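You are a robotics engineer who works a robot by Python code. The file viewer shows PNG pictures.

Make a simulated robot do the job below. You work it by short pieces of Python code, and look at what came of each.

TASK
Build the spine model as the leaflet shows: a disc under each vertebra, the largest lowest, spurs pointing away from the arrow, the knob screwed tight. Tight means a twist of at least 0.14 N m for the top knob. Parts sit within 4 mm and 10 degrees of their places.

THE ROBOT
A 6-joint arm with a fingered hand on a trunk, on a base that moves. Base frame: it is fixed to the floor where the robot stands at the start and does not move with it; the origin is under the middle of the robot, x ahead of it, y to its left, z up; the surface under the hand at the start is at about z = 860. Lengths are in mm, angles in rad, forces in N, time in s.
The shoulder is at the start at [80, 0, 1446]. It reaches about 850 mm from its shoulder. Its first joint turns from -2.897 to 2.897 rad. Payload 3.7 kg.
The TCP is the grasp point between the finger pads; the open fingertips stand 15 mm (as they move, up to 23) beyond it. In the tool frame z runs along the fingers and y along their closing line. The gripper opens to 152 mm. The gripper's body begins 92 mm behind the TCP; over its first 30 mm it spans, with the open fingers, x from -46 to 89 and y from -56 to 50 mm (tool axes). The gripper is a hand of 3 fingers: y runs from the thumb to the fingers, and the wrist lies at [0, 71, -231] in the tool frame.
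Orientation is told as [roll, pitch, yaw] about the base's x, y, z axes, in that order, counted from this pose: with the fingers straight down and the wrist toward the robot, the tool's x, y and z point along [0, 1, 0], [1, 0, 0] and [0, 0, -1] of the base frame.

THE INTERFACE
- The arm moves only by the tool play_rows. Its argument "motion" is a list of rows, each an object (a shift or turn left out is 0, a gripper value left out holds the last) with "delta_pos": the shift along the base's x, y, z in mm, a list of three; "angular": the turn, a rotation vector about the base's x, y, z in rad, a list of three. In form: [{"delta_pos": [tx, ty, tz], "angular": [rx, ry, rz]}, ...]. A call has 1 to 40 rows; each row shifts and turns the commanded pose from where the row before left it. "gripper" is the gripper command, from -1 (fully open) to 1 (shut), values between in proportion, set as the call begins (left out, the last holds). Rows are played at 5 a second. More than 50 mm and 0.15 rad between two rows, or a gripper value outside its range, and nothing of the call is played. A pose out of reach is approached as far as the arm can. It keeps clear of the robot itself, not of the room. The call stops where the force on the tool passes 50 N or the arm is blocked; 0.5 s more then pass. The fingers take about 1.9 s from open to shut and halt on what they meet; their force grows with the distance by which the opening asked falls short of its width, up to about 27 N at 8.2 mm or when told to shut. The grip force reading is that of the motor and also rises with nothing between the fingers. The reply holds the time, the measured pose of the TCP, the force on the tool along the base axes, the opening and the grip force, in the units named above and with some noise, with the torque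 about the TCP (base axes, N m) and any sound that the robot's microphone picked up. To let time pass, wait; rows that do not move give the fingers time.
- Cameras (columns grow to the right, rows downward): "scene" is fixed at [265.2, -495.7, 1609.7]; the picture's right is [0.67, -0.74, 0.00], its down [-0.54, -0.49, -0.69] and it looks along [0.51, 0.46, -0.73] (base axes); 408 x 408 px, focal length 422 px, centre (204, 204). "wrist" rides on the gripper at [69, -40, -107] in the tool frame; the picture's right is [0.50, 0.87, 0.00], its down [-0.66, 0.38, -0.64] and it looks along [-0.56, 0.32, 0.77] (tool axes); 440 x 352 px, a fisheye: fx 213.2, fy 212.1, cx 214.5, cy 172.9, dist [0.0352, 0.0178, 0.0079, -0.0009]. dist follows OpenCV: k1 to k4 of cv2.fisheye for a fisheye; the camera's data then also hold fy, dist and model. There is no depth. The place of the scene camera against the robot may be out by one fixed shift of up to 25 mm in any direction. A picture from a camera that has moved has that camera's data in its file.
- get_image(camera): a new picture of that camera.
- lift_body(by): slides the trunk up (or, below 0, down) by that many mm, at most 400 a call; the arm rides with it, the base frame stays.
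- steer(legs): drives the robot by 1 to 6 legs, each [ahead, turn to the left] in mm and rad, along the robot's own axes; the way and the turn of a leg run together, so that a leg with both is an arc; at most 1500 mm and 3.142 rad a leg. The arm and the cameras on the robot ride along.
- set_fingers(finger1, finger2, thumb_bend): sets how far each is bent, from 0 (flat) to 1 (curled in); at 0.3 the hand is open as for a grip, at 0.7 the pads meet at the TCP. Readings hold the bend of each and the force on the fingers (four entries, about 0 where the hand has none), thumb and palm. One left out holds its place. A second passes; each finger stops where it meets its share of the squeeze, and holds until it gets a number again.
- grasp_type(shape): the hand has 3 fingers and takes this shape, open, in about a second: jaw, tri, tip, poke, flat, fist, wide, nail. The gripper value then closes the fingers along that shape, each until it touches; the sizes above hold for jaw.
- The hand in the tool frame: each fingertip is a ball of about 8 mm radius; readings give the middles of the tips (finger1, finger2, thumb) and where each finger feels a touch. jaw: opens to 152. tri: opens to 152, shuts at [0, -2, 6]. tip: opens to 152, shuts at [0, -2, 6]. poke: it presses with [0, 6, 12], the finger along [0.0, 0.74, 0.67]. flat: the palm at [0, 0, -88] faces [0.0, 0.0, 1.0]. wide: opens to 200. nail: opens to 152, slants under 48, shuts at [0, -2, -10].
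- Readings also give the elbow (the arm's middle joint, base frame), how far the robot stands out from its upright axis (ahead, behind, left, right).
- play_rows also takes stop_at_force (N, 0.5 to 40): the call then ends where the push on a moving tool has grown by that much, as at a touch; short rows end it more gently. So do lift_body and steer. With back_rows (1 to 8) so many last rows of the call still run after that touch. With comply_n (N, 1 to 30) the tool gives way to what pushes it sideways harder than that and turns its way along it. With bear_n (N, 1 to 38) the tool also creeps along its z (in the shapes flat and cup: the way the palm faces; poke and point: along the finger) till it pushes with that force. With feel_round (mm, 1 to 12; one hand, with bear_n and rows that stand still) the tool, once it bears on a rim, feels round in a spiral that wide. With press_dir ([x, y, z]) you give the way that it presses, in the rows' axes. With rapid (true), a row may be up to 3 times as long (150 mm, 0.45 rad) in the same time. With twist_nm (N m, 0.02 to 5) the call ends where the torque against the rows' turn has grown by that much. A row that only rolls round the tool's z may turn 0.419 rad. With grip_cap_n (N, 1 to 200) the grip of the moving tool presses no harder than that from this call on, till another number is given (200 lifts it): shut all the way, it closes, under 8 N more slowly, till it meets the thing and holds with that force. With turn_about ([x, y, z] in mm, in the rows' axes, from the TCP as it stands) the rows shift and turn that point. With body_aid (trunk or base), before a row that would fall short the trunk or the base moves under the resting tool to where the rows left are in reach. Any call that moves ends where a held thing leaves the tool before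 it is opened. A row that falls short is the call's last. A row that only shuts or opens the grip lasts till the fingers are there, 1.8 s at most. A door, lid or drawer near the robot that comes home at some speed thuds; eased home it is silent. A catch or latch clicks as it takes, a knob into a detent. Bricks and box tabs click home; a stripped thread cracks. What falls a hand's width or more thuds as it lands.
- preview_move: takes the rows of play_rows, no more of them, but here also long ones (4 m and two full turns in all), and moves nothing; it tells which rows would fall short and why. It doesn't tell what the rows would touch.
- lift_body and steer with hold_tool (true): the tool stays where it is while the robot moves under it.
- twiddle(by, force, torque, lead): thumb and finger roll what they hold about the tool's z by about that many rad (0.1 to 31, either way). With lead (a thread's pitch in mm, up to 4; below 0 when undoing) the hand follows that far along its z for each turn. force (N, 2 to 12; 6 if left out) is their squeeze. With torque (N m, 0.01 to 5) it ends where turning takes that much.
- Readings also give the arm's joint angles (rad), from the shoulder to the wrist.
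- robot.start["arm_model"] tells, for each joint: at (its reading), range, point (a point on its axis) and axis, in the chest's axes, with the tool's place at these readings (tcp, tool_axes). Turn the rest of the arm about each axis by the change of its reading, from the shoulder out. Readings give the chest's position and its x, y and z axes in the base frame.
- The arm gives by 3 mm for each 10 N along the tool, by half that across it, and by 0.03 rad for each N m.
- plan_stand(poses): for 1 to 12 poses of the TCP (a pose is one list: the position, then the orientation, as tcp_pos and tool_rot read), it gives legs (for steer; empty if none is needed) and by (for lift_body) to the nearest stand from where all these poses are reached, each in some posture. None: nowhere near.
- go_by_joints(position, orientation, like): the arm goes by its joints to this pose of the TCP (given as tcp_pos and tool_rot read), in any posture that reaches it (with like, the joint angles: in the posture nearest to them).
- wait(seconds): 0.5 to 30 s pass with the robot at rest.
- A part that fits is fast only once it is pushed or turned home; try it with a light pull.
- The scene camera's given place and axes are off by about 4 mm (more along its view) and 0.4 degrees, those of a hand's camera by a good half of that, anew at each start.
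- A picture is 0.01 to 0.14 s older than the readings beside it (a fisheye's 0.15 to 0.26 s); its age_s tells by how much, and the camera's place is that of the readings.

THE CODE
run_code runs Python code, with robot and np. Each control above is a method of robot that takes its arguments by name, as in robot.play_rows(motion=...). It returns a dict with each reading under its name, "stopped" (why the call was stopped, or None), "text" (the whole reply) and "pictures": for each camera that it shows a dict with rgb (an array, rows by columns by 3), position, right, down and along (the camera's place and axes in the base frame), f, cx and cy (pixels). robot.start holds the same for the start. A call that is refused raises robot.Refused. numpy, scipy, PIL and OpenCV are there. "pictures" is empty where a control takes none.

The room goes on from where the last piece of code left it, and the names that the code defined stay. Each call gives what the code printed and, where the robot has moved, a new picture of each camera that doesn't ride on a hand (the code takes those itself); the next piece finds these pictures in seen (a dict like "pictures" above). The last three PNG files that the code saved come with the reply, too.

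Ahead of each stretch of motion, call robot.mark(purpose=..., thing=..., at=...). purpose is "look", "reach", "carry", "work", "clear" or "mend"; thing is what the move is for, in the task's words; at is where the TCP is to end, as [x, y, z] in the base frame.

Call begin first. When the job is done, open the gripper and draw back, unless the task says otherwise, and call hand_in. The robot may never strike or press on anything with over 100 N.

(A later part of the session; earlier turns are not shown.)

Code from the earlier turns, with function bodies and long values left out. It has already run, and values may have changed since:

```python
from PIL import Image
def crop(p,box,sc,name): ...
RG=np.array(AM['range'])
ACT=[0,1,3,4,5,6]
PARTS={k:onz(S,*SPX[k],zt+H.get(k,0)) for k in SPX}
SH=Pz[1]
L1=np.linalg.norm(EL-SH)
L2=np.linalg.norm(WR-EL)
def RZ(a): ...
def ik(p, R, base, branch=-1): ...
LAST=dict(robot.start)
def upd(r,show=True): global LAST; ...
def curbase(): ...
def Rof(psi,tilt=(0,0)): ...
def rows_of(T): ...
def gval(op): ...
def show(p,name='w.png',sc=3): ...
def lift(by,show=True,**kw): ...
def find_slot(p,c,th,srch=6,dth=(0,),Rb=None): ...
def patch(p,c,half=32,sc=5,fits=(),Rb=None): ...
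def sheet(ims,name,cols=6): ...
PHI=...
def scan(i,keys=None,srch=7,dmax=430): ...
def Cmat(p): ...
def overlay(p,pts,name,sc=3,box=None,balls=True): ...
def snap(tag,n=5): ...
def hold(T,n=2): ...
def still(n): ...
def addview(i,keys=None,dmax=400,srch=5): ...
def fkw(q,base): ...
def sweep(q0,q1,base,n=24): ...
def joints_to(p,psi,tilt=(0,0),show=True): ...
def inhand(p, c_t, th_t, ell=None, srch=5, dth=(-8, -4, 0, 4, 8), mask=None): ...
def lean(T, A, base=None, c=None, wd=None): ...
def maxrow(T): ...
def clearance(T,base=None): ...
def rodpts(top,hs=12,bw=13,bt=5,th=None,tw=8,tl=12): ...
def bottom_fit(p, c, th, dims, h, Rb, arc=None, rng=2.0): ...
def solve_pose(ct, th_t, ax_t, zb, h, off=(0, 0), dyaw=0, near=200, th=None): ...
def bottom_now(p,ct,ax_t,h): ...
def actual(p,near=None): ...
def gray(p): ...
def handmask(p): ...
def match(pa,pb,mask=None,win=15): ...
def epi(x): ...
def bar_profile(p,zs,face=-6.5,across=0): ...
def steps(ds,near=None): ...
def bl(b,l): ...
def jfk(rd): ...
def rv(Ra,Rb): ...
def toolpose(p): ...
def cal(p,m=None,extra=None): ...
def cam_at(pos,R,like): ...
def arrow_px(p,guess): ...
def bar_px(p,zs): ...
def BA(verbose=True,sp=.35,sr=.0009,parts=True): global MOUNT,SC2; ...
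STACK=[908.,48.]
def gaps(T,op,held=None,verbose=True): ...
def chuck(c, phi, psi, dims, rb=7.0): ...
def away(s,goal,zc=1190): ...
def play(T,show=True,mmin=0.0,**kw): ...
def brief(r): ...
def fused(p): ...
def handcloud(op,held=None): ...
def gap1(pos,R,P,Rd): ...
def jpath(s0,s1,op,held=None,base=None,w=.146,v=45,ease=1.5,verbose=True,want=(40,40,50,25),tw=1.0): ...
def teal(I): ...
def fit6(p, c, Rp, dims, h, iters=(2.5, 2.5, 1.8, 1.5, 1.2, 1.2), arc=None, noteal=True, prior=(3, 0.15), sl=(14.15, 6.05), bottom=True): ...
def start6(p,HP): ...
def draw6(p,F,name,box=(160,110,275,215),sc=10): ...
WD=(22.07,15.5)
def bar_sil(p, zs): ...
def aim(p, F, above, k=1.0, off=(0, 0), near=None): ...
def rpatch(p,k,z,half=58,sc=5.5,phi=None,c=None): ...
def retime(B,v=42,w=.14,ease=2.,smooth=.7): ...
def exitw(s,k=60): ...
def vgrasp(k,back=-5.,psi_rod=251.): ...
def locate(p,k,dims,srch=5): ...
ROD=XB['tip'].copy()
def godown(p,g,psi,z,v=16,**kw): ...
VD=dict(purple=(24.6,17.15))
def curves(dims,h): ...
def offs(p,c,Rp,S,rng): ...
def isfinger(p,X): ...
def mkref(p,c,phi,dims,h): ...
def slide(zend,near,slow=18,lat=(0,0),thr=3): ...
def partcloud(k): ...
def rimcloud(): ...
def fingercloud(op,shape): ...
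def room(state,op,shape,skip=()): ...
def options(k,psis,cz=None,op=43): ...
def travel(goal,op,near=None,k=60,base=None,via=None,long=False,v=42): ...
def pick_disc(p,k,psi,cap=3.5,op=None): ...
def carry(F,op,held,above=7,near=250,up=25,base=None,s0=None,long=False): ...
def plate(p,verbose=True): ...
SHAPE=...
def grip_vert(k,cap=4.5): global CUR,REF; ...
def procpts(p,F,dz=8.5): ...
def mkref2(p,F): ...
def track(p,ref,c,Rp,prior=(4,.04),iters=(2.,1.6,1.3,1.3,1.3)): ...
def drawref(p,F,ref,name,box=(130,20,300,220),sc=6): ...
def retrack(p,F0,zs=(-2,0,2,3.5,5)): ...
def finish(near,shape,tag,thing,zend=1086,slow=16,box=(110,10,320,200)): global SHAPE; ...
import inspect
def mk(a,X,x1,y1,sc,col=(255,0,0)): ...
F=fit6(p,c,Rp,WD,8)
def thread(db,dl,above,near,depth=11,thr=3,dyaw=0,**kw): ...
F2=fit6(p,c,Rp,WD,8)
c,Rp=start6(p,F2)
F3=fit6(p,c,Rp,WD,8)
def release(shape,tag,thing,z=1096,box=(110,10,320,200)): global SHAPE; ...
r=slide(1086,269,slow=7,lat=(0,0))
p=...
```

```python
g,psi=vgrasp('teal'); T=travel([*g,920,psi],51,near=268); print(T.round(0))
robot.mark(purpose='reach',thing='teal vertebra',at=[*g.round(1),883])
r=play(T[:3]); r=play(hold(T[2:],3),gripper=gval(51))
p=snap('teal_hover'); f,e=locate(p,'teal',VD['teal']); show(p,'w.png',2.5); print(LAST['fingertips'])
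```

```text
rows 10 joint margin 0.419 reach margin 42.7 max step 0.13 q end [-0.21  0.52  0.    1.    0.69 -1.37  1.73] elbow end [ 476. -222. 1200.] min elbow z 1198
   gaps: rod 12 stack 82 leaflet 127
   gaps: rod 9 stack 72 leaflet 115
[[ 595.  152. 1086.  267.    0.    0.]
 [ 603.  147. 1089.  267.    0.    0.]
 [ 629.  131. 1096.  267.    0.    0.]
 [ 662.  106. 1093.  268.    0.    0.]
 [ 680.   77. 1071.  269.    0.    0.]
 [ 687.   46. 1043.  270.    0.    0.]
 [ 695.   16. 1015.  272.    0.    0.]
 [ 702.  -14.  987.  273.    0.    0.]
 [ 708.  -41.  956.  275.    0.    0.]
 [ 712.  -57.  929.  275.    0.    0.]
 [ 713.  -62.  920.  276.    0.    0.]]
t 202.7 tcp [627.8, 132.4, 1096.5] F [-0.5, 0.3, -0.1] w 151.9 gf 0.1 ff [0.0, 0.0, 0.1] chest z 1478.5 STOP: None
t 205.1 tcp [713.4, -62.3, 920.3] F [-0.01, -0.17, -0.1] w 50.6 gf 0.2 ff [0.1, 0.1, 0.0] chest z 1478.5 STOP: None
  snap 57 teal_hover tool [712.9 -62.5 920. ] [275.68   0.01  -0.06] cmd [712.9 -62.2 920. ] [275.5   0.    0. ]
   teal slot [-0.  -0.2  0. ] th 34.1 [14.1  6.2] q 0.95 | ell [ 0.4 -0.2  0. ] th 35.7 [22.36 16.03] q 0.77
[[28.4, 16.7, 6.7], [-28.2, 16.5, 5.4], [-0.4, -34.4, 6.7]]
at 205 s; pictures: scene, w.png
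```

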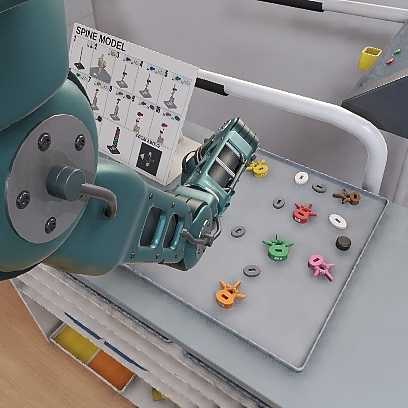

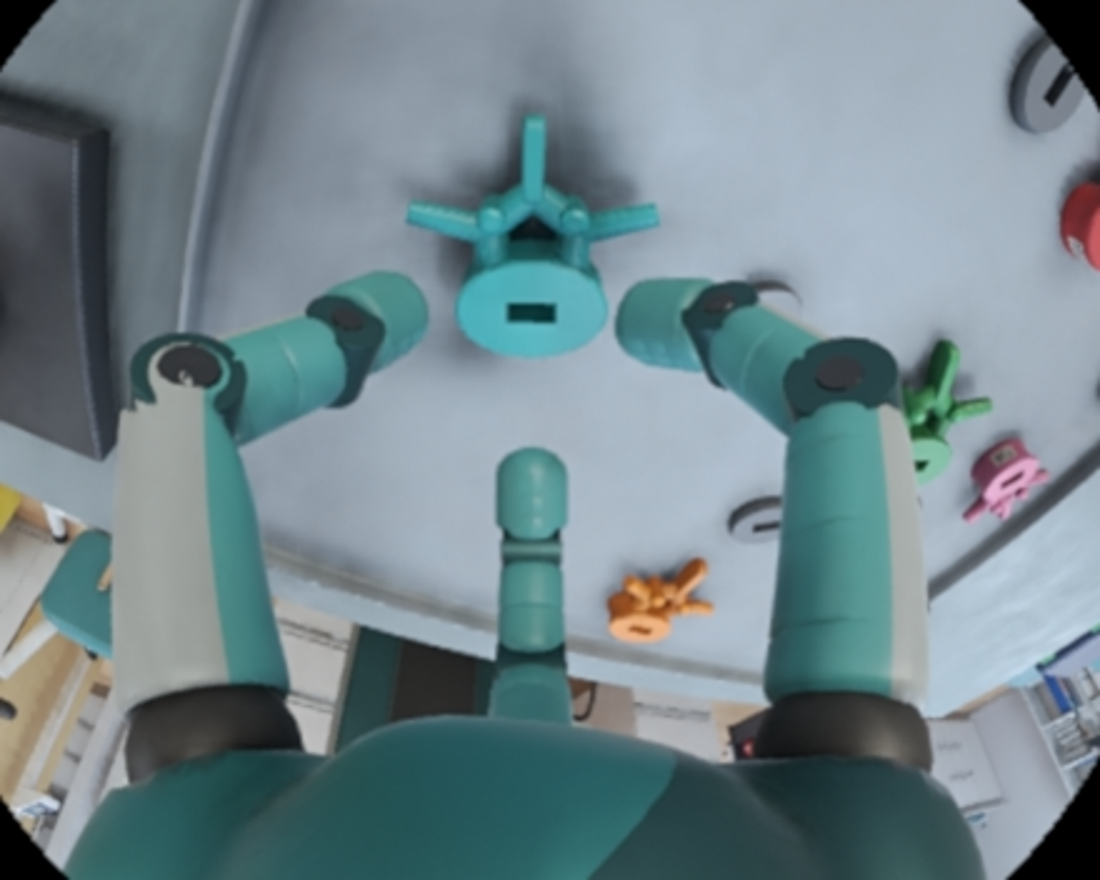

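```python
PARTS['teal']=(f['c']+e['c'])/2; PHI['teal']=35.0
g,psi=vgrasp('teal'); r=godown(p,g,psi,883,stop_at_force=3)
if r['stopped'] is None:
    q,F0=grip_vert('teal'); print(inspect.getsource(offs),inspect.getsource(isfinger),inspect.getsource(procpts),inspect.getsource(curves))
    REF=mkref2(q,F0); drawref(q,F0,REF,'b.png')
```

```text
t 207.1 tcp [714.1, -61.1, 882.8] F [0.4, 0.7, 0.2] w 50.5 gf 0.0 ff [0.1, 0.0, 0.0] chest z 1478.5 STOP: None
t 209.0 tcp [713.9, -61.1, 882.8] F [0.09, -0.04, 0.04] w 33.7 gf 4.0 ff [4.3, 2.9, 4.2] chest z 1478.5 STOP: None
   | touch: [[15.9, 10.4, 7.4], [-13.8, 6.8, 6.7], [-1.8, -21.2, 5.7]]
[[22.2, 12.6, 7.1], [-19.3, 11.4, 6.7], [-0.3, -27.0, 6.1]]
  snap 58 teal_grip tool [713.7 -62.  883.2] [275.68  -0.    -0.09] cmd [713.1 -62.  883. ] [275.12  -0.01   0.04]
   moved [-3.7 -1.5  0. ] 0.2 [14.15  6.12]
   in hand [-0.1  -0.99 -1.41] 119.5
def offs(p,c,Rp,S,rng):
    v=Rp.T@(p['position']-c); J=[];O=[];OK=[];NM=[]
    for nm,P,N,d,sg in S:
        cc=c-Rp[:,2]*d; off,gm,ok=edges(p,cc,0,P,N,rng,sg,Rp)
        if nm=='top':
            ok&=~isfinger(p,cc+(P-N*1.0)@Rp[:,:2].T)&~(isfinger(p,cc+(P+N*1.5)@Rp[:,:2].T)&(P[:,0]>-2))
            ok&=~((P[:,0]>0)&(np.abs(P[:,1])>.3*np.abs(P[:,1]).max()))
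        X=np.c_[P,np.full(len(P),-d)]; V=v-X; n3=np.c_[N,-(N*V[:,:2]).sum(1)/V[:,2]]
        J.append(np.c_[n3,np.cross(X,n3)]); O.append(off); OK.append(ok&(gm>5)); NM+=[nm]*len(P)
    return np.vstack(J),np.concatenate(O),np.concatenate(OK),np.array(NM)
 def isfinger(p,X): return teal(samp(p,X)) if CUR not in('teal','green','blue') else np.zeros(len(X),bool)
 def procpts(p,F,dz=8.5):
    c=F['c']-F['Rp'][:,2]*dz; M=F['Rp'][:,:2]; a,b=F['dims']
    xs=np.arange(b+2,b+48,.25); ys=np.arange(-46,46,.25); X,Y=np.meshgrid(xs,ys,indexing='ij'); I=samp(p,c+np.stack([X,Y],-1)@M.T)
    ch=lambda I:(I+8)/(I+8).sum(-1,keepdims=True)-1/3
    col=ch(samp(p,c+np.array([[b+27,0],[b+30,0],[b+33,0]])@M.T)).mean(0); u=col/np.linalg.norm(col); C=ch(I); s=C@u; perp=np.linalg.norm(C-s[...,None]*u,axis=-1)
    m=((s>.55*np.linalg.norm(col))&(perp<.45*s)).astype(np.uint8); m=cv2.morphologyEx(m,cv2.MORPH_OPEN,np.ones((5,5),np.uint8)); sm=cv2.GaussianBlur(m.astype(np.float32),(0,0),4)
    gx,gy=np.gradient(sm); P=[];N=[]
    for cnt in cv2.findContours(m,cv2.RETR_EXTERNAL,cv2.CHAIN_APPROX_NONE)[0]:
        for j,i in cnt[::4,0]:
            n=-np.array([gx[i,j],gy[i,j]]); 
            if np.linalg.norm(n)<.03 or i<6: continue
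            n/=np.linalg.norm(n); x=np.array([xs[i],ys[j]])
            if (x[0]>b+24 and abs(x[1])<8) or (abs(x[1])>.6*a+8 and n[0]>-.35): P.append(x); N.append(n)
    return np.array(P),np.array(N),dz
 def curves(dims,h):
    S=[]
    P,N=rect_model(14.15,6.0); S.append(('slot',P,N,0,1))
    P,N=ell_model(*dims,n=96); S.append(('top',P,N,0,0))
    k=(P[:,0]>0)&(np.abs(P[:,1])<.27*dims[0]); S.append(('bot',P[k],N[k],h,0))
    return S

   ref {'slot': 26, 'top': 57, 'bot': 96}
at 209 s; pictures: scene, a.png, b.png
```

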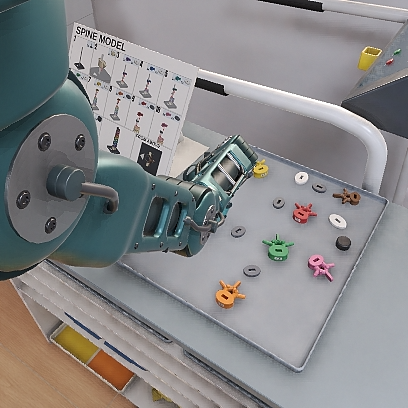

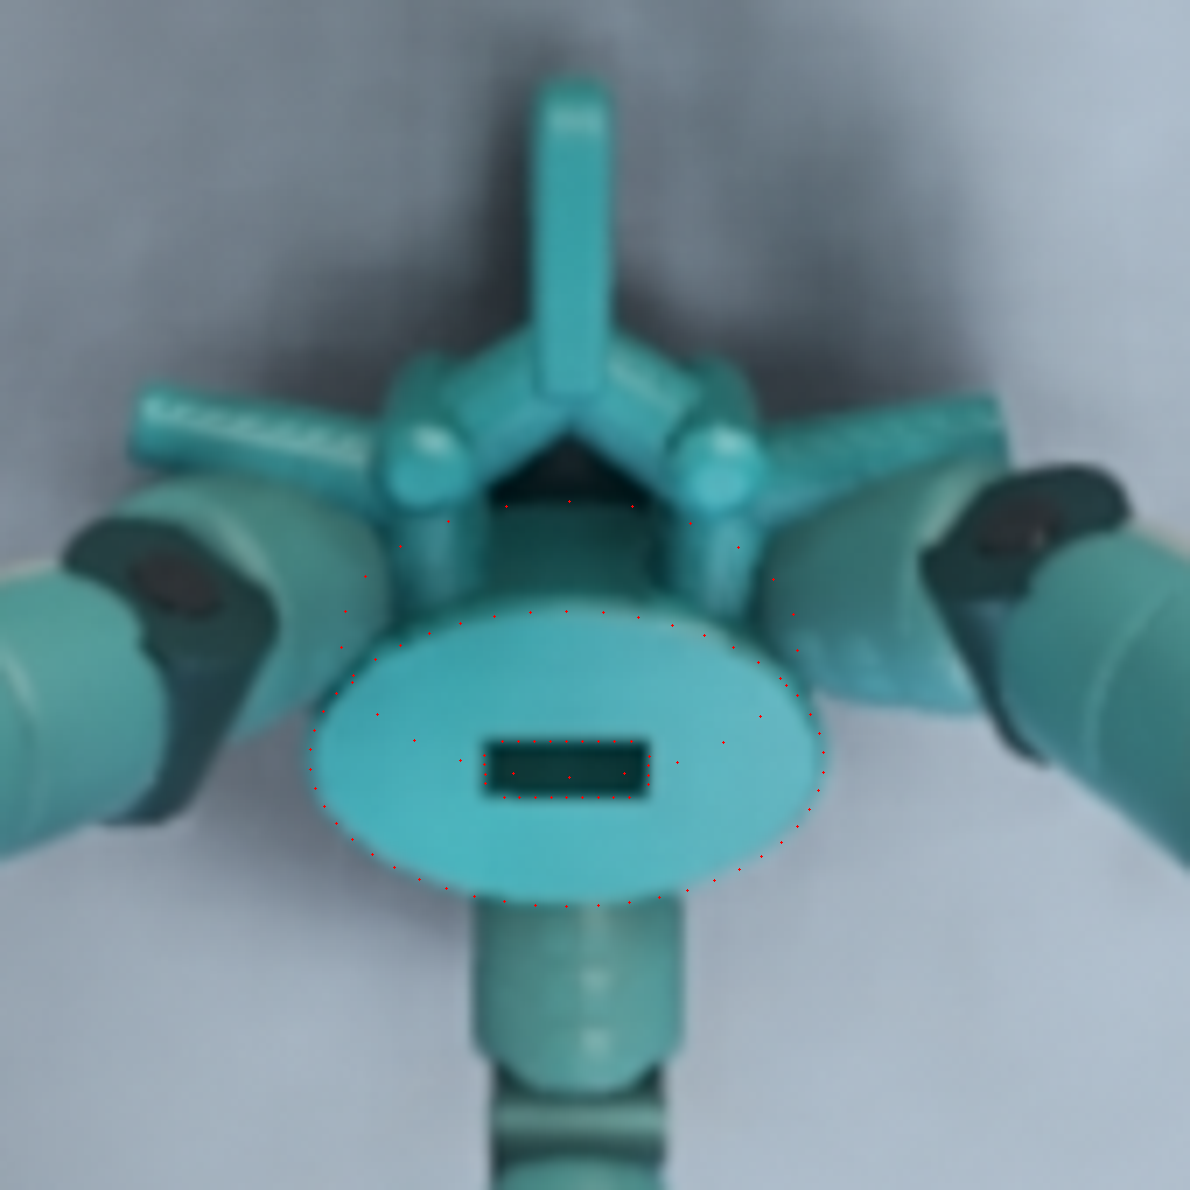

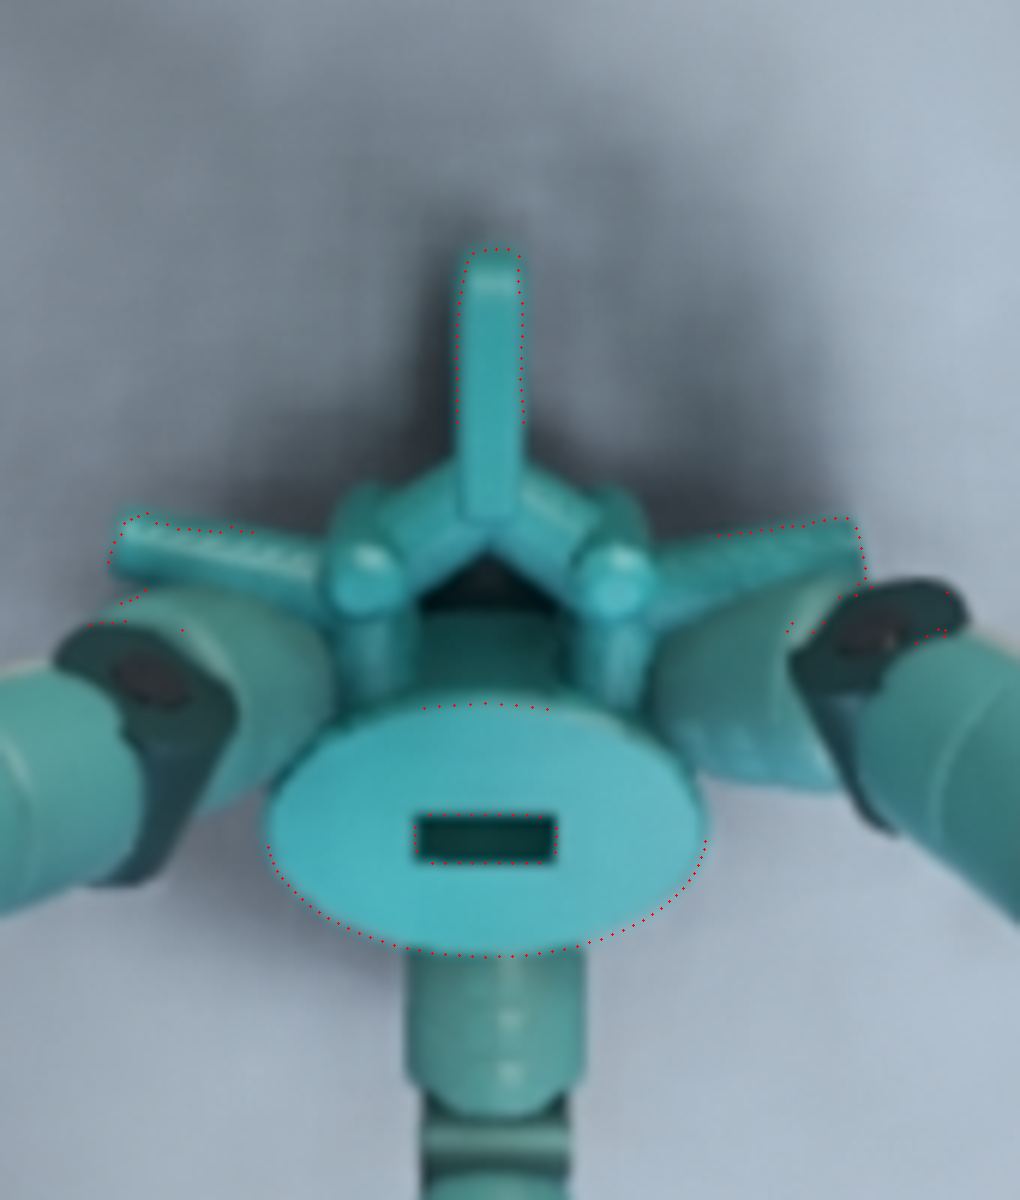

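```python
def cleanref(REF,xmin):
    S=REF['S']; n0=len(S[0][1])+len(S[1][1]); P=S[2][1]; bad=(np.abs(P[:,1])>8)&((P[:,0]<xmin)|(np.abs(P[:,1])>REF['dims'][0]+17.5)); REF['ok'][n0:]&=~bad
P=REF['S'][2][1]; print(P[np.abs(P[:,1])>8].round(0).tolist())
cleanref(REF,VD['teal'][1]+8)
G=dict(F0); G['ct']=np.r_[F0['ct'][:2],4.5]; G['ax']=np.array([0,0,1.])
T=carry(G,36,(25,24.5),above=7,near=275); print(T[-1].round(1))
robot.mark(purpose='carry',thing='teal vertebra',at=[float(T[-1,0]),float(T[-1,1]),1086])
r=play(hold(T,3))
p=snap('teal_over'); F=retrack(p,F0); drawref(p,F,REF,'b.png'); bottom_now(p,F['ct'],F['ax'],F['h']); plate(p); print(bar_sil(p,np.arange(1040,1105,10.))[0].round(2))
```

```text
[[25.0, -45.0], [25.0, -43.0], [23.0, -44.0], [24.0, -36.0], [25.0, -37.0], [24.0, -34.0], [20.0, -30.0], [21.0, -30.0], [25.0, -36.0], [26.0, -37.0], [27.0, -36.0], [28.0, -36.0], [29.0, -36.0], [30.0, -35.0], [31.0, -35.0], [32.0, -34.0], [32.0, -33.0], [32.0, -32.0], [32.0, -31.0], [31.0, -30.0], [31.0, -29.0], [31.0, -28.0], [31.0, -27.0], [31.0, -26.0], [30.0, -25.0], [30.0, -24.0], [30.0, -23.0], [30.0, -22.0], [30.0, 22.0], [30.0, 23.0], [31.0, 24.0], [30.0, 25.0], [30.0, 26.0], [30.0, 27.0], [31.0, 28.0], [31.0, 29.0], [31.0, 30.0], [31.0, 31.0], [32.0, 32.0], [32.0, 33.0], [32.0, 34.0], [31.0, 34.0], [30.0, 35.0], [29.0, 36.0], [28.0, 36.0], [27.0, 37.0], [24.0, 33.0], [23.0, 34.0], [23.0, 35.0], [23.0, 36.0], [21.0, 36.0], [21.0, 37.0], [21.0, 38.0], [21.0, 40.0], [20.0, 30.0], [20.0, -34.0], [21.0, -33.0], [20.0, -32.0], [20.0, -46.0], [21.0, -46.0], [21.0, -45.0], [21.0, -44.0], [20.0, -44.0], [19.0, -43.0]]
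rows 13 joint margin 0.077 reach margin 20.5 max step 0.19 q end [-0.78  0.77  0.    1.62  0.2  -1.71  2.92] elbow end [ 447.  -82. 1257.] min elbow z 1195
   gaps: rod 14 stack 113 leaflet 125
    [40.845  0.079] max tilt 0
[ 594.2  147.7 1193.4  250.9    0.     0. ]
t 212.7 tcp [594.0, 148.0, 1192.2] F [0.01, -0.07, -0.58] w 33.7 gf 4.3 ff [4.8, 4.0, 4.4] chest z 1478.5 STOP: None
   | touch: [[16.2, 11.2, 6.6], [-13.5, 7.1, 5.6], [-1.6, -21.0, 6.9]]
  snap 59 teal_over tool [ 593.6  147.7 1193. ] [251.32   0.23  -0.12] cmd [ 594.2  147.7 1193.4] [250.91   0.     0.  ]
   start z -2 off 0.46
   track ct [ 0.16 -1.13 -1.7 ] lean [-0.7 -0.5] th 119.4 {'slot': (26, 0.93), 'top': (57, 0.77), 'bot': (77, 0.64)}
   underside: back -0.15 left 0.41 above tip 12.8 | bore leans back -0.20 left 0.96 deg
   plate back -0.43 left -0.92 turn -0.41 grow -0.49 [13, 21, 20, 24]
[[1040.     -0.02    2.97   31.9 ]
 [1050.      0.03    2.83   40.83]
 [1060.      0.05    2.57   37.73]
 [1070.     -1.3    -0.71   22.56]
 [1080.      0.36    1.6    14.22]
 [1090.     -1.03   -1.67   10.54]
 [1100.     -0.55   -1.56   10.28]]
at 213 s; pictures: scene, b.png
```

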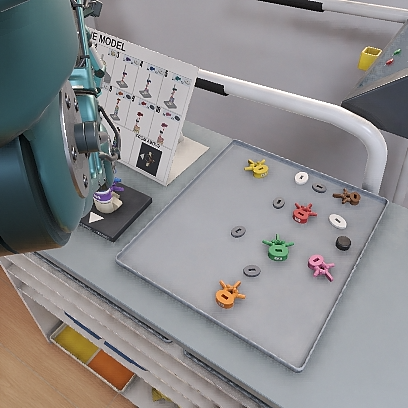

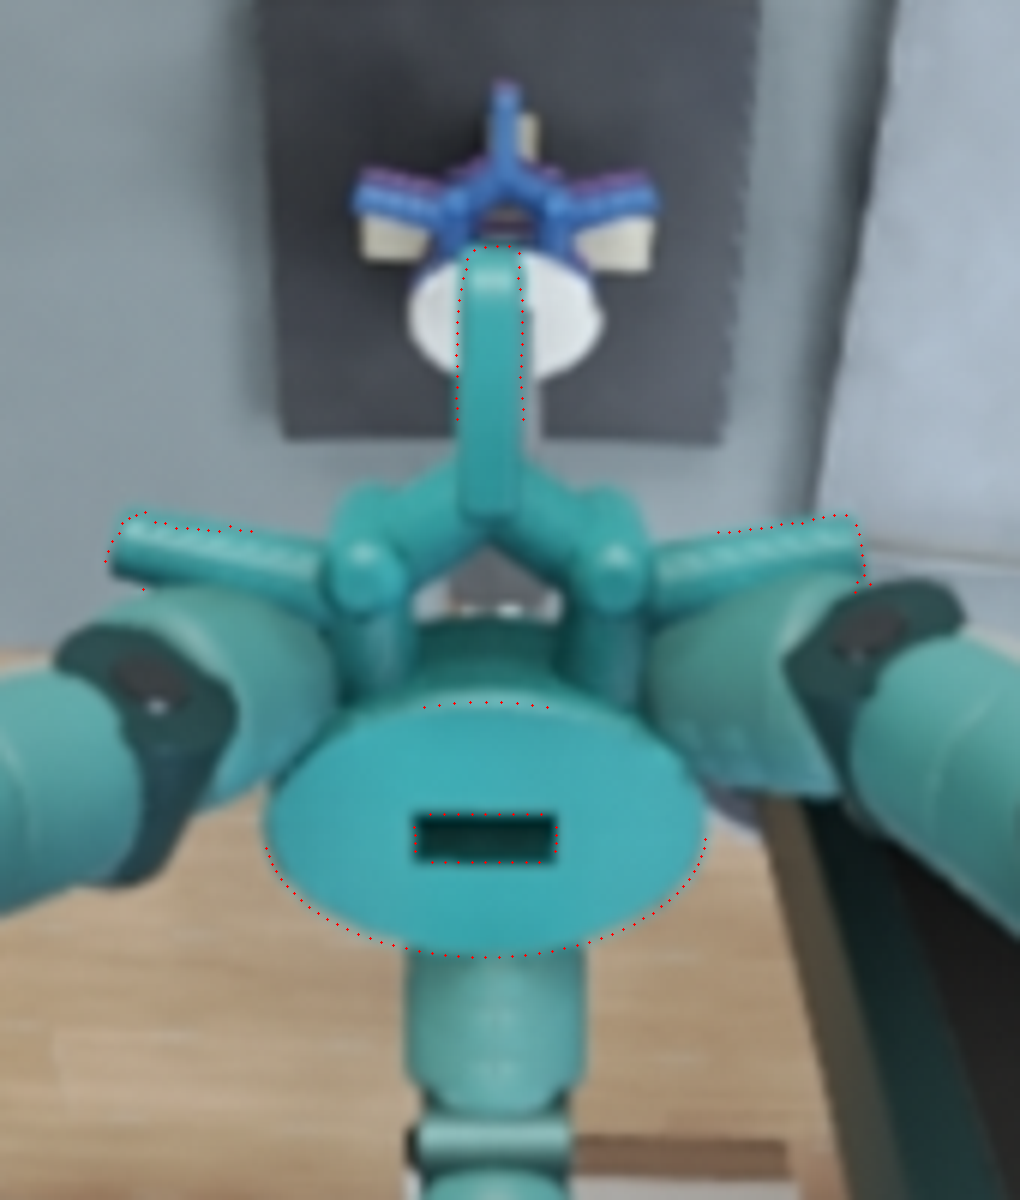

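```python
r=thread(.4,-.15,12.8,251,depth=11)
p=snap('teal_in'); F2=retrack(p,F); drawref(p,F2,REF,'b.png'); bottom_now(p,F2['ct'],F2['ax'],F2['h'])
```

```text
t 215.4 tcp [594.1, 149.7, 1169.2] F [-0.31, -0.01, -0.36] w 33.1 gf 4.8 ff [4.7, 3.6, 4.4] chest z 1478.5 STOP: None
   | touch: [[15.9, 9.8, 7.4], [-13.8, 7.5, 6.5], [-1.4, -20.8, 6.3]]
  snap 60 teal_in tool [ 594.2  148.  1168.3] [251.39   0.25  -0.07] cmd [ 594.7  147.6 1168.4] [250.91   0.     0.  ]
   start z -2 off 0.14
   track ct [ 0.23 -1.21 -1.9 ] lean [-0.8 -0.6] th 119.3 {'slot': (26, 0.92), 'top': (57, 0.76), 'bot': (77, 0.63)}
   underside: back 0.64 left 0.65 above tip -11.7 | bore leans back -0.28 left 1.11 deg
at 215 s; pictures: scene, b.png
```

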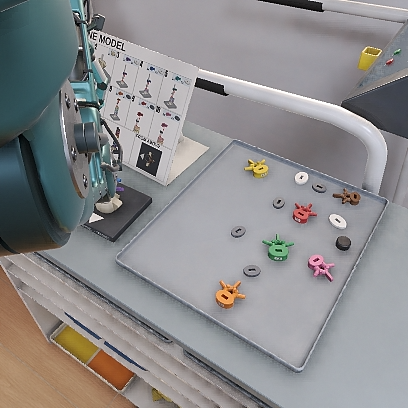

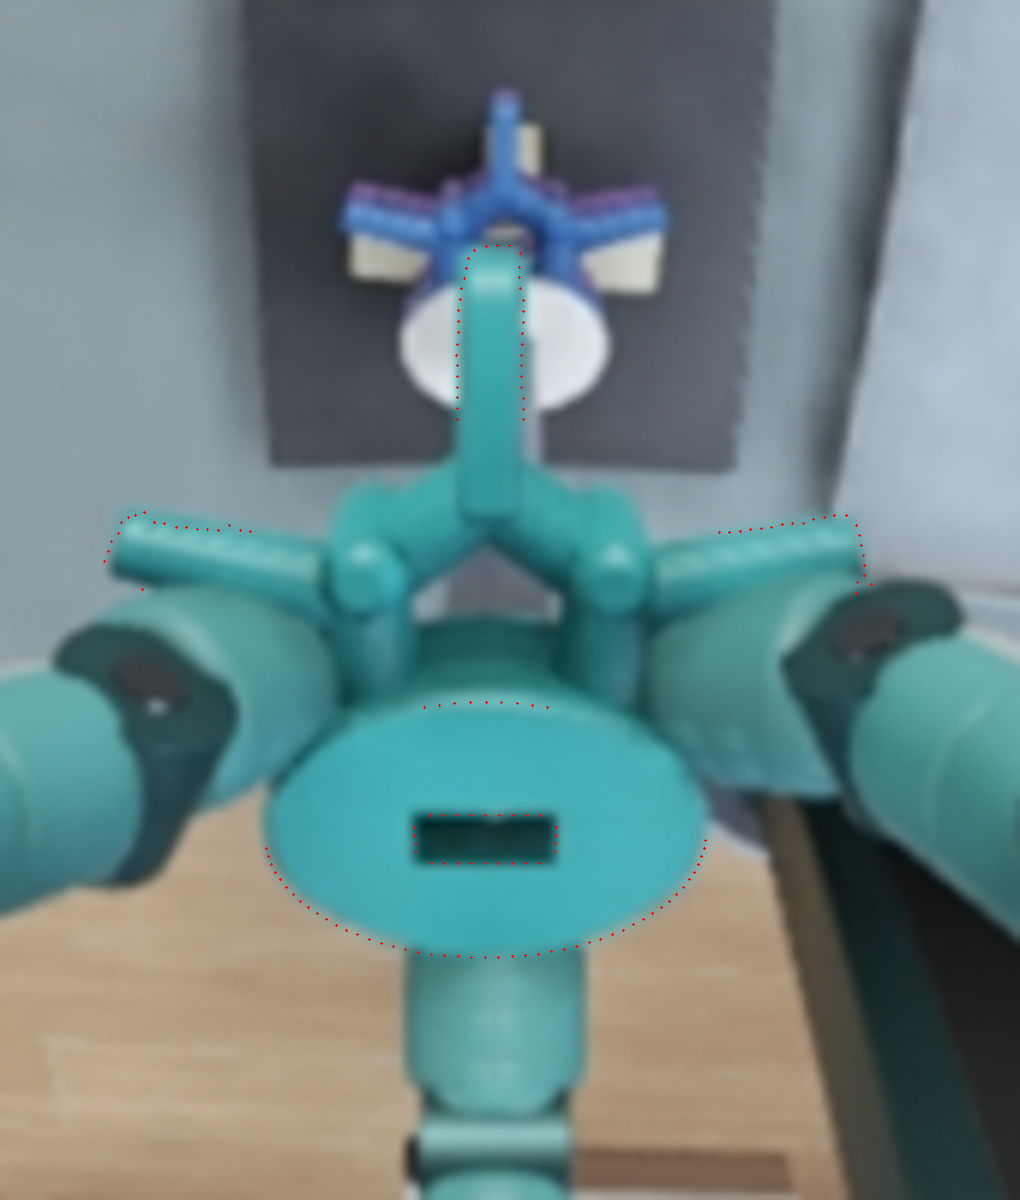

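```python
r=slide(1086,251,slow=18,lat=(-.35,-.45))
if r['stopped'] is None:
    p=release('nail','teal_rel','teal vertebra'); STACK[0]=998; plate(p)
```

```text
t 216.9 tcp [594.9, 147.8, 1149.2] F [0.8, -0.2, -0.7] w 33.0 gf 4.7 ff [4.8, 3.7, 5.1] chest z 1478.5 STOP: None
   | touch: [[17.2, 10.0, 6.5], [-13.7, 6.7, 6.0], [-1.7, -21.3, 6.1]]
t 218.8 tcp [594.9, 148.7, 1085.6] F [0.2, -1.0, -0.9] w 33.4 gf 4.2 ff [4.3, 3.5, 4.7] chest z 1478.5 STOP: None
   | touch: [[17.1, 9.9, 7.0], [-14.1, 6.6, 6.5], [-0.7, -21.0, 6.1]]
t 219.8 tcp [595.6, 148.8, 1085.1] F [-0.4, -0.4, -0.8] w 141.3 gf 0.0 ff [0.0, 0.0, 0.0] chest z 1478.2 STOP: None
heard None
  snap 61 teal_rel tool [ 595.3  148.3 1085. ] [251.35   0.25  -0.08] cmd [ 594.4  147.1 1086. ] [250.91   0.     0.  ]
   plate back 1.33 left -0.23 turn -0.04 grow -0.25 [27, 14, 24, 28]
at 220 s; pictures: scene, b.png
```

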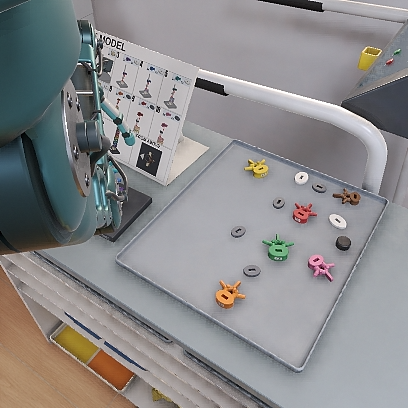

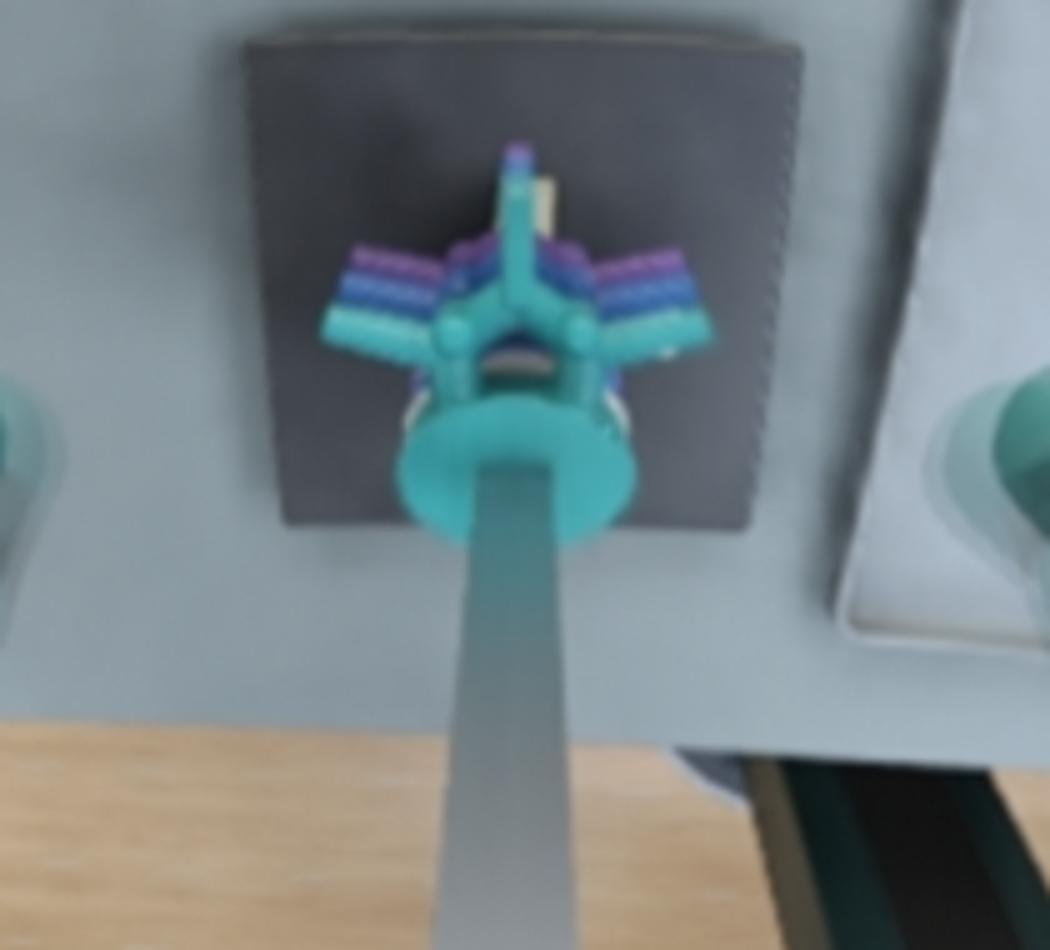

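```python
print(RG[ACT].round(2),L1,L2,SH)
b=curbase()
for psi in range(60,380,15):
    print(psi,[ (lambda o:(round(o[1],2),round(o[2]),int(np.argmin([min(o[0][i]-RG[i,0],RG[i,1]-o[0][i]) if i in ACT else 9 for i in range(7)]))+1))(ik([*ROD[:2],z],Rof(psi),b)) for z in (1200,1150,1086)])
for cz in (1240,1200,1160,1120):
    print(cz); options('w5',(220,224,228,232),cz)
addview(57); addview(59); addview(61)
```

```text
[[-2.86  2.86]
 [-1.15  2.16]
 [ 0.03  2.57]
 [-2.86  2.86]
 [-2.01  0.96]
 [-3.    3.  ]] 343.1653391588375 263.98524343732817 [79.9  0.   0.1]
60 [(np.float64(-0.37), 1, 6), (np.float64(-0.23), -5, 6), (np.float64(-0.13), -19, 6)]
75 [(np.float64(-0.41), 4, 6), (np.float64(-0.2), -2, 6), (np.float64(-0.1), -15, 6)]
90 [(np.float64(-0.4), 12, 6), (np.float64(-0.26), 6, 6), (np.float64(-0.03), -8, 6)]
105 [(np.float64(-0.34), 23, 6), (np.float64(-0.24), 17, 6), (np.float64(-0.02), 3, 6)]
120 [(np.float64(-0.26), 37, 6), (np.float64(-0.17), 31, 6), (np.float64(-0.01), 17, 6)]
135 [(np.float64(-0.15), 54, 6), (np.float64(-0.07), 48, 6), (np.float64(0.07), 33, 6)]
150 [(np.float64(-0.05), 72, 6), (np.float64(0.04), 66, 6), (np.float64(0.17), 50, 6)]
165 [(np.float64(0.05), 91, 6), (np.float64(0.14), 84, 6), (np.float64(0.28), 68, 6)]
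180 [(np.float64(0.14), 108, 6), (np.float64(0.24), 101, 6), (np.float64(0.39), 84, 6)]
195 [(np.float64(0.21), 123, 6), (np.float64(0.32), 115, 6), (np.float64(0.48), 99, 6)]
210 [(np.float64(0.2), 134, 7), (np.float64(0.24), 126, 7), (np.float64(0.3), 109, 7)]
225 [(np.float64(-0.0), 140, 7), (np.float64(0.02), 132, 7), (np.float64(0.04), 115, 7)]
240 [(np.float64(-0.08), 141, 7), (np.float64(-0.07), 133, 7), (np.float64(-0.06), 116, 7)]
255 [(np.float64(0.13), 137, 7), (np.float64(0.16), 129, 7), (np.float64(0.21), 112, 7)]
270 [(np.float64(0.23), 127, 6), (np.float64(0.34), 120, 6), (np.float64(0.46), 103, 7)]
285 [(np.float64(0.17), 114, 6), (np.float64(0.27), 106, 6), (np.float64(0.42), 90, 6)]
300 [(np.float64(0.09), 97, 6), (np.float64(0.18), 90, 6), (np.float64(0.32), 74, 6)]
315 [(np.float64(-0.01), 79, 6), (np.float64(0.08), 72, 6), (np.float64(0.21), 57, 6)]
330 [(np.float64(-0.12), 61, 6), (np.float64(-0.03), 54, 6), (np.float64(0.1), 39, 6)]
345 [(np.float64(-0.22), 43, 6), (np.float64(-0.13), 37, 6), (np.float64(0.01), 23, 6)]
360 [(np.float64(-0.32), 28, 6), (np.float64(-0.22), 22, 6), (np.float64(-0.03), 8, 6)]
375 [(np.float64(-0.38), 16, 6), (np.float64(-0.26), 9, 6), (np.float64(0.01), -4, 6)]
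1240
220 rod yaw 245 r 25.6 margin 0.20 0.55 reach -0 {'brown': 7.7, 'rim': 13.0}
224 rod yaw 249 r 25.6 margin 0.20 0.47 reach -4 {'brown': 11.6, 'rim': 13.8}
228 rod yaw 253 r 25.6 margin 0.20 0.34 reach -8 {}
232 rod yaw 257 r 25.6 margin 0.20 0.20 reach -12 {}
1200
220 rod yaw 245 r 25.6 margin 0.53 0.61 reach 8 {'brown': 7.7, 'rim': 13.0}
224 rod yaw 249 r 25.6 margin 0.44 0.58 reach 4 {'brown': 11.6, 'rim': 13.8}
228 rod yaw 253 r 25.6 margin 0.29 0.50 reach 1 {}
232 rod yaw 257 r 25.6 margin 0.20 0.40 reach -3 {}
1160
220 rod yaw 245 r 25.6 margin 0.62 0.57 reach 14 {'brown': 7.7, 'rim': 13.0}
224 rod yaw 249 r 25.6 margin 0.57 0.59 reach 10 {'brown': 11.6, 'rim': 13.8}
228 rod yaw 253 r 25.6 margin 0.49 0.56 reach 6 {}
232 rod yaw 257 r 25.6 margin 0.38 0.47 reach 2 {}
1120
220 rod yaw 245 r 25.6 margin 0.58 0.53 reach 17 {'brown': 7.7, 'rim': 13.0}
224 rod yaw 249 r 25.6 margin 0.60 0.53 reach 13 {'brown': 11.6, 'rim': 13.8}
228 rod yaw 253 r 25.6 margin 0.56 0.53 reach 9 {}
232 rod yaw 257 r 25.6 margin 0.47 0.48 reach 5 {}
    57 pink [ 0.  -0.7  0. ] -104.2 [13.8  6. ] 0.71 322
    57 g3 [-0.3 -0.4  0. ] 104.5 [13.2  5.8] 0.9 227
at 220 s; pictures: none, as the robot has not moved
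```

```python
g,rr=chuck(PARTS['w5'],PHI['w5'],227,WD,rb=7.5); dz=1140-LAST['chest position'][2]
T=travel([*g,902-dz,227],43,near=251,v=46); print(T.round(0))
pv=robot.preview_move(motion=rows_of(T)); print(pv['text'])
for cz in np.linspace(1478,1140,4):
    o=ik(np.r_[g,902+cz-1140],Rof(227),(*curbase()[:3],cz)); print(o[0].round(2),o[3].round(0))
print(ik(np.r_[g,862],Rof(227),(*curbase()[:3],1140)))
```

```text
rows 15 joint margin 0.136 reach margin 10.9 max step 0.22 q end [ 0.21  1.29  0.    0.62  0.53 -1.44  2.31] elbow end [ 627. -314. 1417.] min elbow z 1213
   gaps: rod 12 stack 75 leaflet 151
   gaps: rod 9 stack 90 leaflet 161
[[ 594.  147. 1086.  251.    0.    0.]
 [ 601.  139. 1089.  251.    0.    0.]
 [ 622.  115. 1096.  251.    0.    0.]
 [ 651.   81. 1098.  251.    0.    0.]
 [ 678.   48. 1107.  249.    0.    0.]
 [ 703.   15. 1122.  247.    0.    0.]
 [ 728.  -17. 1137.  245.    0.    0.]
 [ 753.  -50. 1152.  242.    0.    0.]
 [ 779.  -82. 1167.  240.    0.    0.]
 [ 804. -115. 1183.  238.    0.    0.]
 [ 829. -148. 1198.  236.    0.    0.]
 [ 854. -180. 1213.  233.    0.    0.]
 [ 880. -213. 1228.  231.    0.    0.]
 [ 906. -247. 1238.  229.    0.    0.]
 [ 926. -273. 1240.  227.    0.    0.]
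 [ 933. -281. 1240.  227.    0.    0.]]
every row is in reach
fingertips at the last pose, as now bent (base frame): [[957.0, -360.0, 1233.0], [850.0, -262.0, 1232.0], [989.0, -219.0, 1233.0]]
[ 0.21  1.29  0.    0.62  0.53 -1.44  2.31] [ 627. -314. 1417.]
[ 0.21  1.29  0.    0.62  0.53 -1.44  2.31] [ 627. -314. 1304.]
[ 0.21  1.29  0.    0.62  0.53 -1.44  2.31] [ 627. -314. 1192.]
[ 0.21  1.29  0.    0.62  0.53 -1.44  2.31] [ 627. -314. 1079.]
(array([ 0.21313162,  1.23696662,  0.        ,  0.58527553,  0.53623203, -1.36931831,  2.2633787 ]), np.float64(0.550365533897994), np.float64(9.105096418497396), array([ 622.85895302, -314.04394038, 1061.40575218]), array([ 884.3130037 , -332.93581962, 1092.60006309]))
at 220 s; pictures: scene
```

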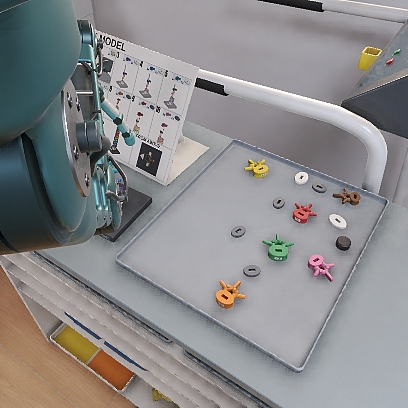

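```python
T2=np.vstack([T,T[-1]-[0,0,42,0,0,0]]); print(robot.preview_move(motion=rows_of(T2))['text'])
robot.mark(purpose='reach',thing='white disc',at=[*g.round(1),863])
r=play(T[:3]); r=play(hold(T[2:],1),gripper=gval(43))
p0=snap('far_hi'); show(p0,'a.png',2.5)
r=lift(dz); print(LAST['joint angles'],LAST['chest position']); upd(robot.wait(seconds=.5))
p=snap('w5_hover'); f,e=locate(p,'w5',WD); show(p,'w.png',2.5); print(LAST['fingertips'])
```

```text
every row is in reach
fingertips at the last pose, as now bent (base frame): [[957.0, -360.0, 1191.0], [850.0, -262.0, 1190.0], [989.0, -219.0, 1191.0]]
t 220.8 tcp [622.2, 115.2, 1094.8] F [0.2, -0.3, -0.9] w 151.7 gf 0.2 ff [0.1, 0.0, 0.1] chest z 1478.5 STOP: None
t 224.0 tcp [932.2, -279.5, 1239.2] F [1.2, -0.4, -0.2] w 41.7 gf 0.2 ff [0.0, 0.0, 0.1] chest z 1478.0 STOP: None
  snap 62 far_hi tool [ 931.9 -280.4 1239.2] [227.58  -0.    -0.32] cmd [ 932.5 -281.2 1240.2] [227.   0.   0.]
t 228.5 tcp [933.2, -280.4, 902.3] F [-0.6, 0.5, 0.4] w 41.7 gf 0.0 ff [0.0, 0.0, 0.0] chest z 1141.8 STOP: None
[0.211, 1.29, 0.0, 0.613, 0.531, -1.436, 2.295] [209.9, -300.9, 1141.8]
t 229.0 tcp [932.5, -279.9, 901.1] F [-0.05, -0.06, 0.38] w 41.7 gf 0.1 ff [0.0, 0.0, 0.0] chest z 1141.8 STOP: None
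  snap 63 w5_hover tool [ 932.8 -279.9  901.7] [227.63  -0.07  -0.31] cmd [ 932.5 -281.2  902. ] [227.   0.   0.]
   w5 slot [0.3 1.2 0. ] th -12.8 [13.9  6. ] q 0.98 | ell [0.3 0.9 0. ] th -11.4 [22.76 15.36] q 0.74
[[26.1, 14.5, -10.0], [-25.8, 14.5, -10.2], [-0.6, -29.0, -10.4]]
at 229 s; pictures: scene, a.png, w.png
```

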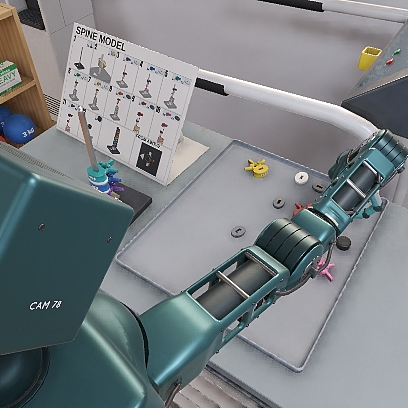

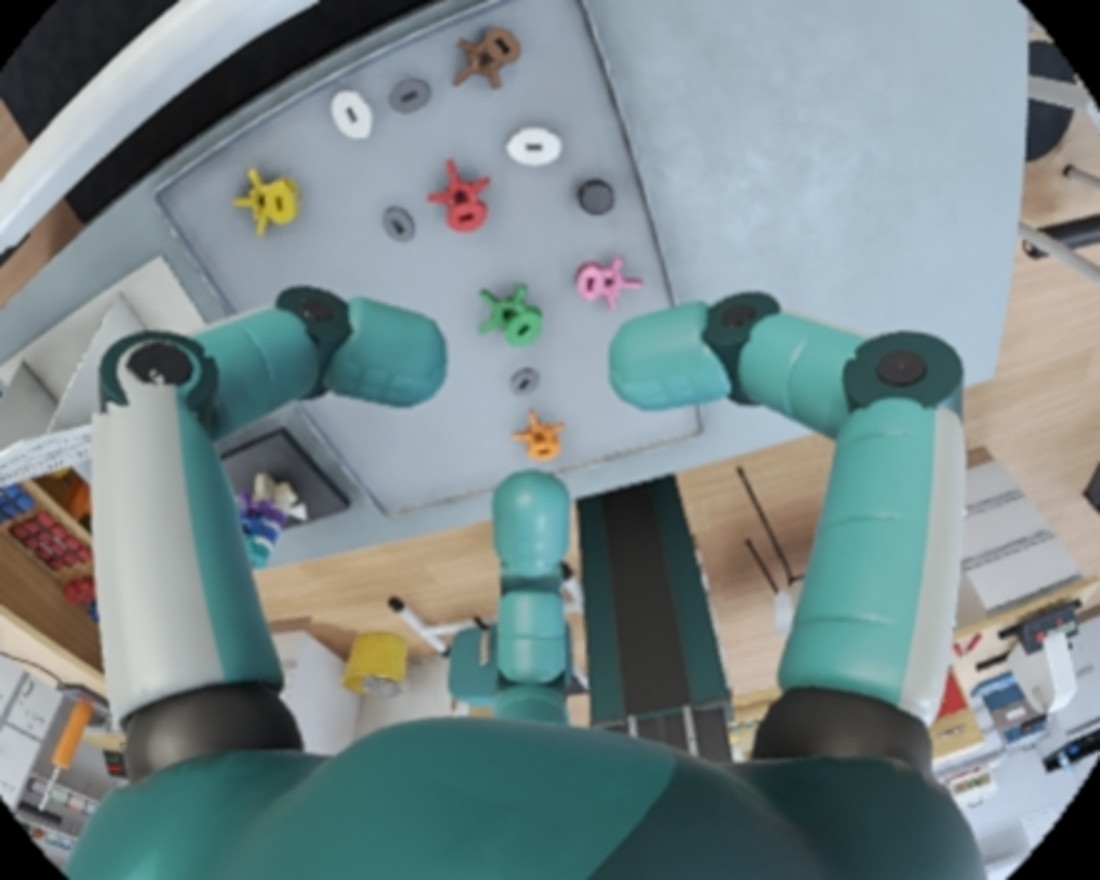

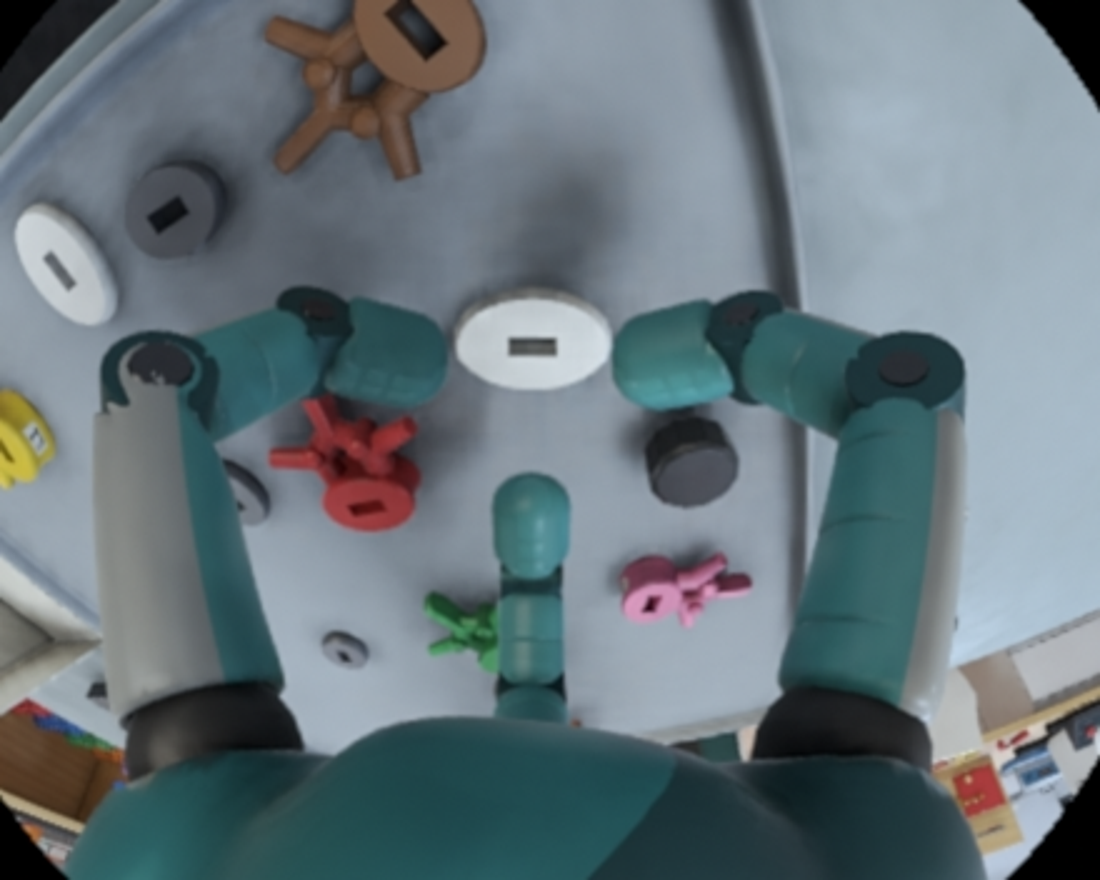

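```python
F_=fit6(p,f['c'],RZ(np.radians(-12.5)),WD,8,prior=(.6,.02)); draw6(p,F_,'a.png',(165,100,260,175),11)
for i in (62,63): addview(i,dmax=520)
ims=[rpatch(p,k,PARTS[k][2],half=45,sc=5) for k in ('w4','g4','brown','red')]+[rpatch(p0,k,PARTS[k][2],half=45,sc=5) for k in ('yellow','w4')]
Image.fromarray(np.vstack([np.hstack(ims[:3]),np.hstack(ims[3:])])).save('b.png')
```

```text
fit6 ct [-2.07  1.48 28.49] lean [-0.1 -0.6] th 118.9 q 0.78 sd [0.19 0.07 0.32] [0.8 0.4 0.8]
    62 pink [1.3 1.9 0. ] -101.0 [13.6  5.9] 0.96 510
    62 brown [0.4 1.8 0. ] 113.7 [13.7  5. ] 0.72 466
    62 w4 [1.2 0.9 0. ] 97.9 [13.1  5. ] 0.79 498
    62 w5 [1.1 1.5 0. ] -12.7 [13.   5.6] 0.98 478
    63 pink [0.7 0.9 0. ] -108.5 [13.1  5.6] 0.82 248
    63 brown [-0.  2.  0.] 114.0 [14.4  6.4] 0.93 130
    63 w4 [0.6 1.5 0. ] 100.7 [14.   5.8] 0.96 209
    63 w5 [0.3 1.2 0. ] -12.8 [13.9  6. ] 0.98 156
    63 g4 [0.1 1.1 0. ] 7.1 [14.  6.] 0.97 172
at 229 s; pictures: a.png, b.png
```

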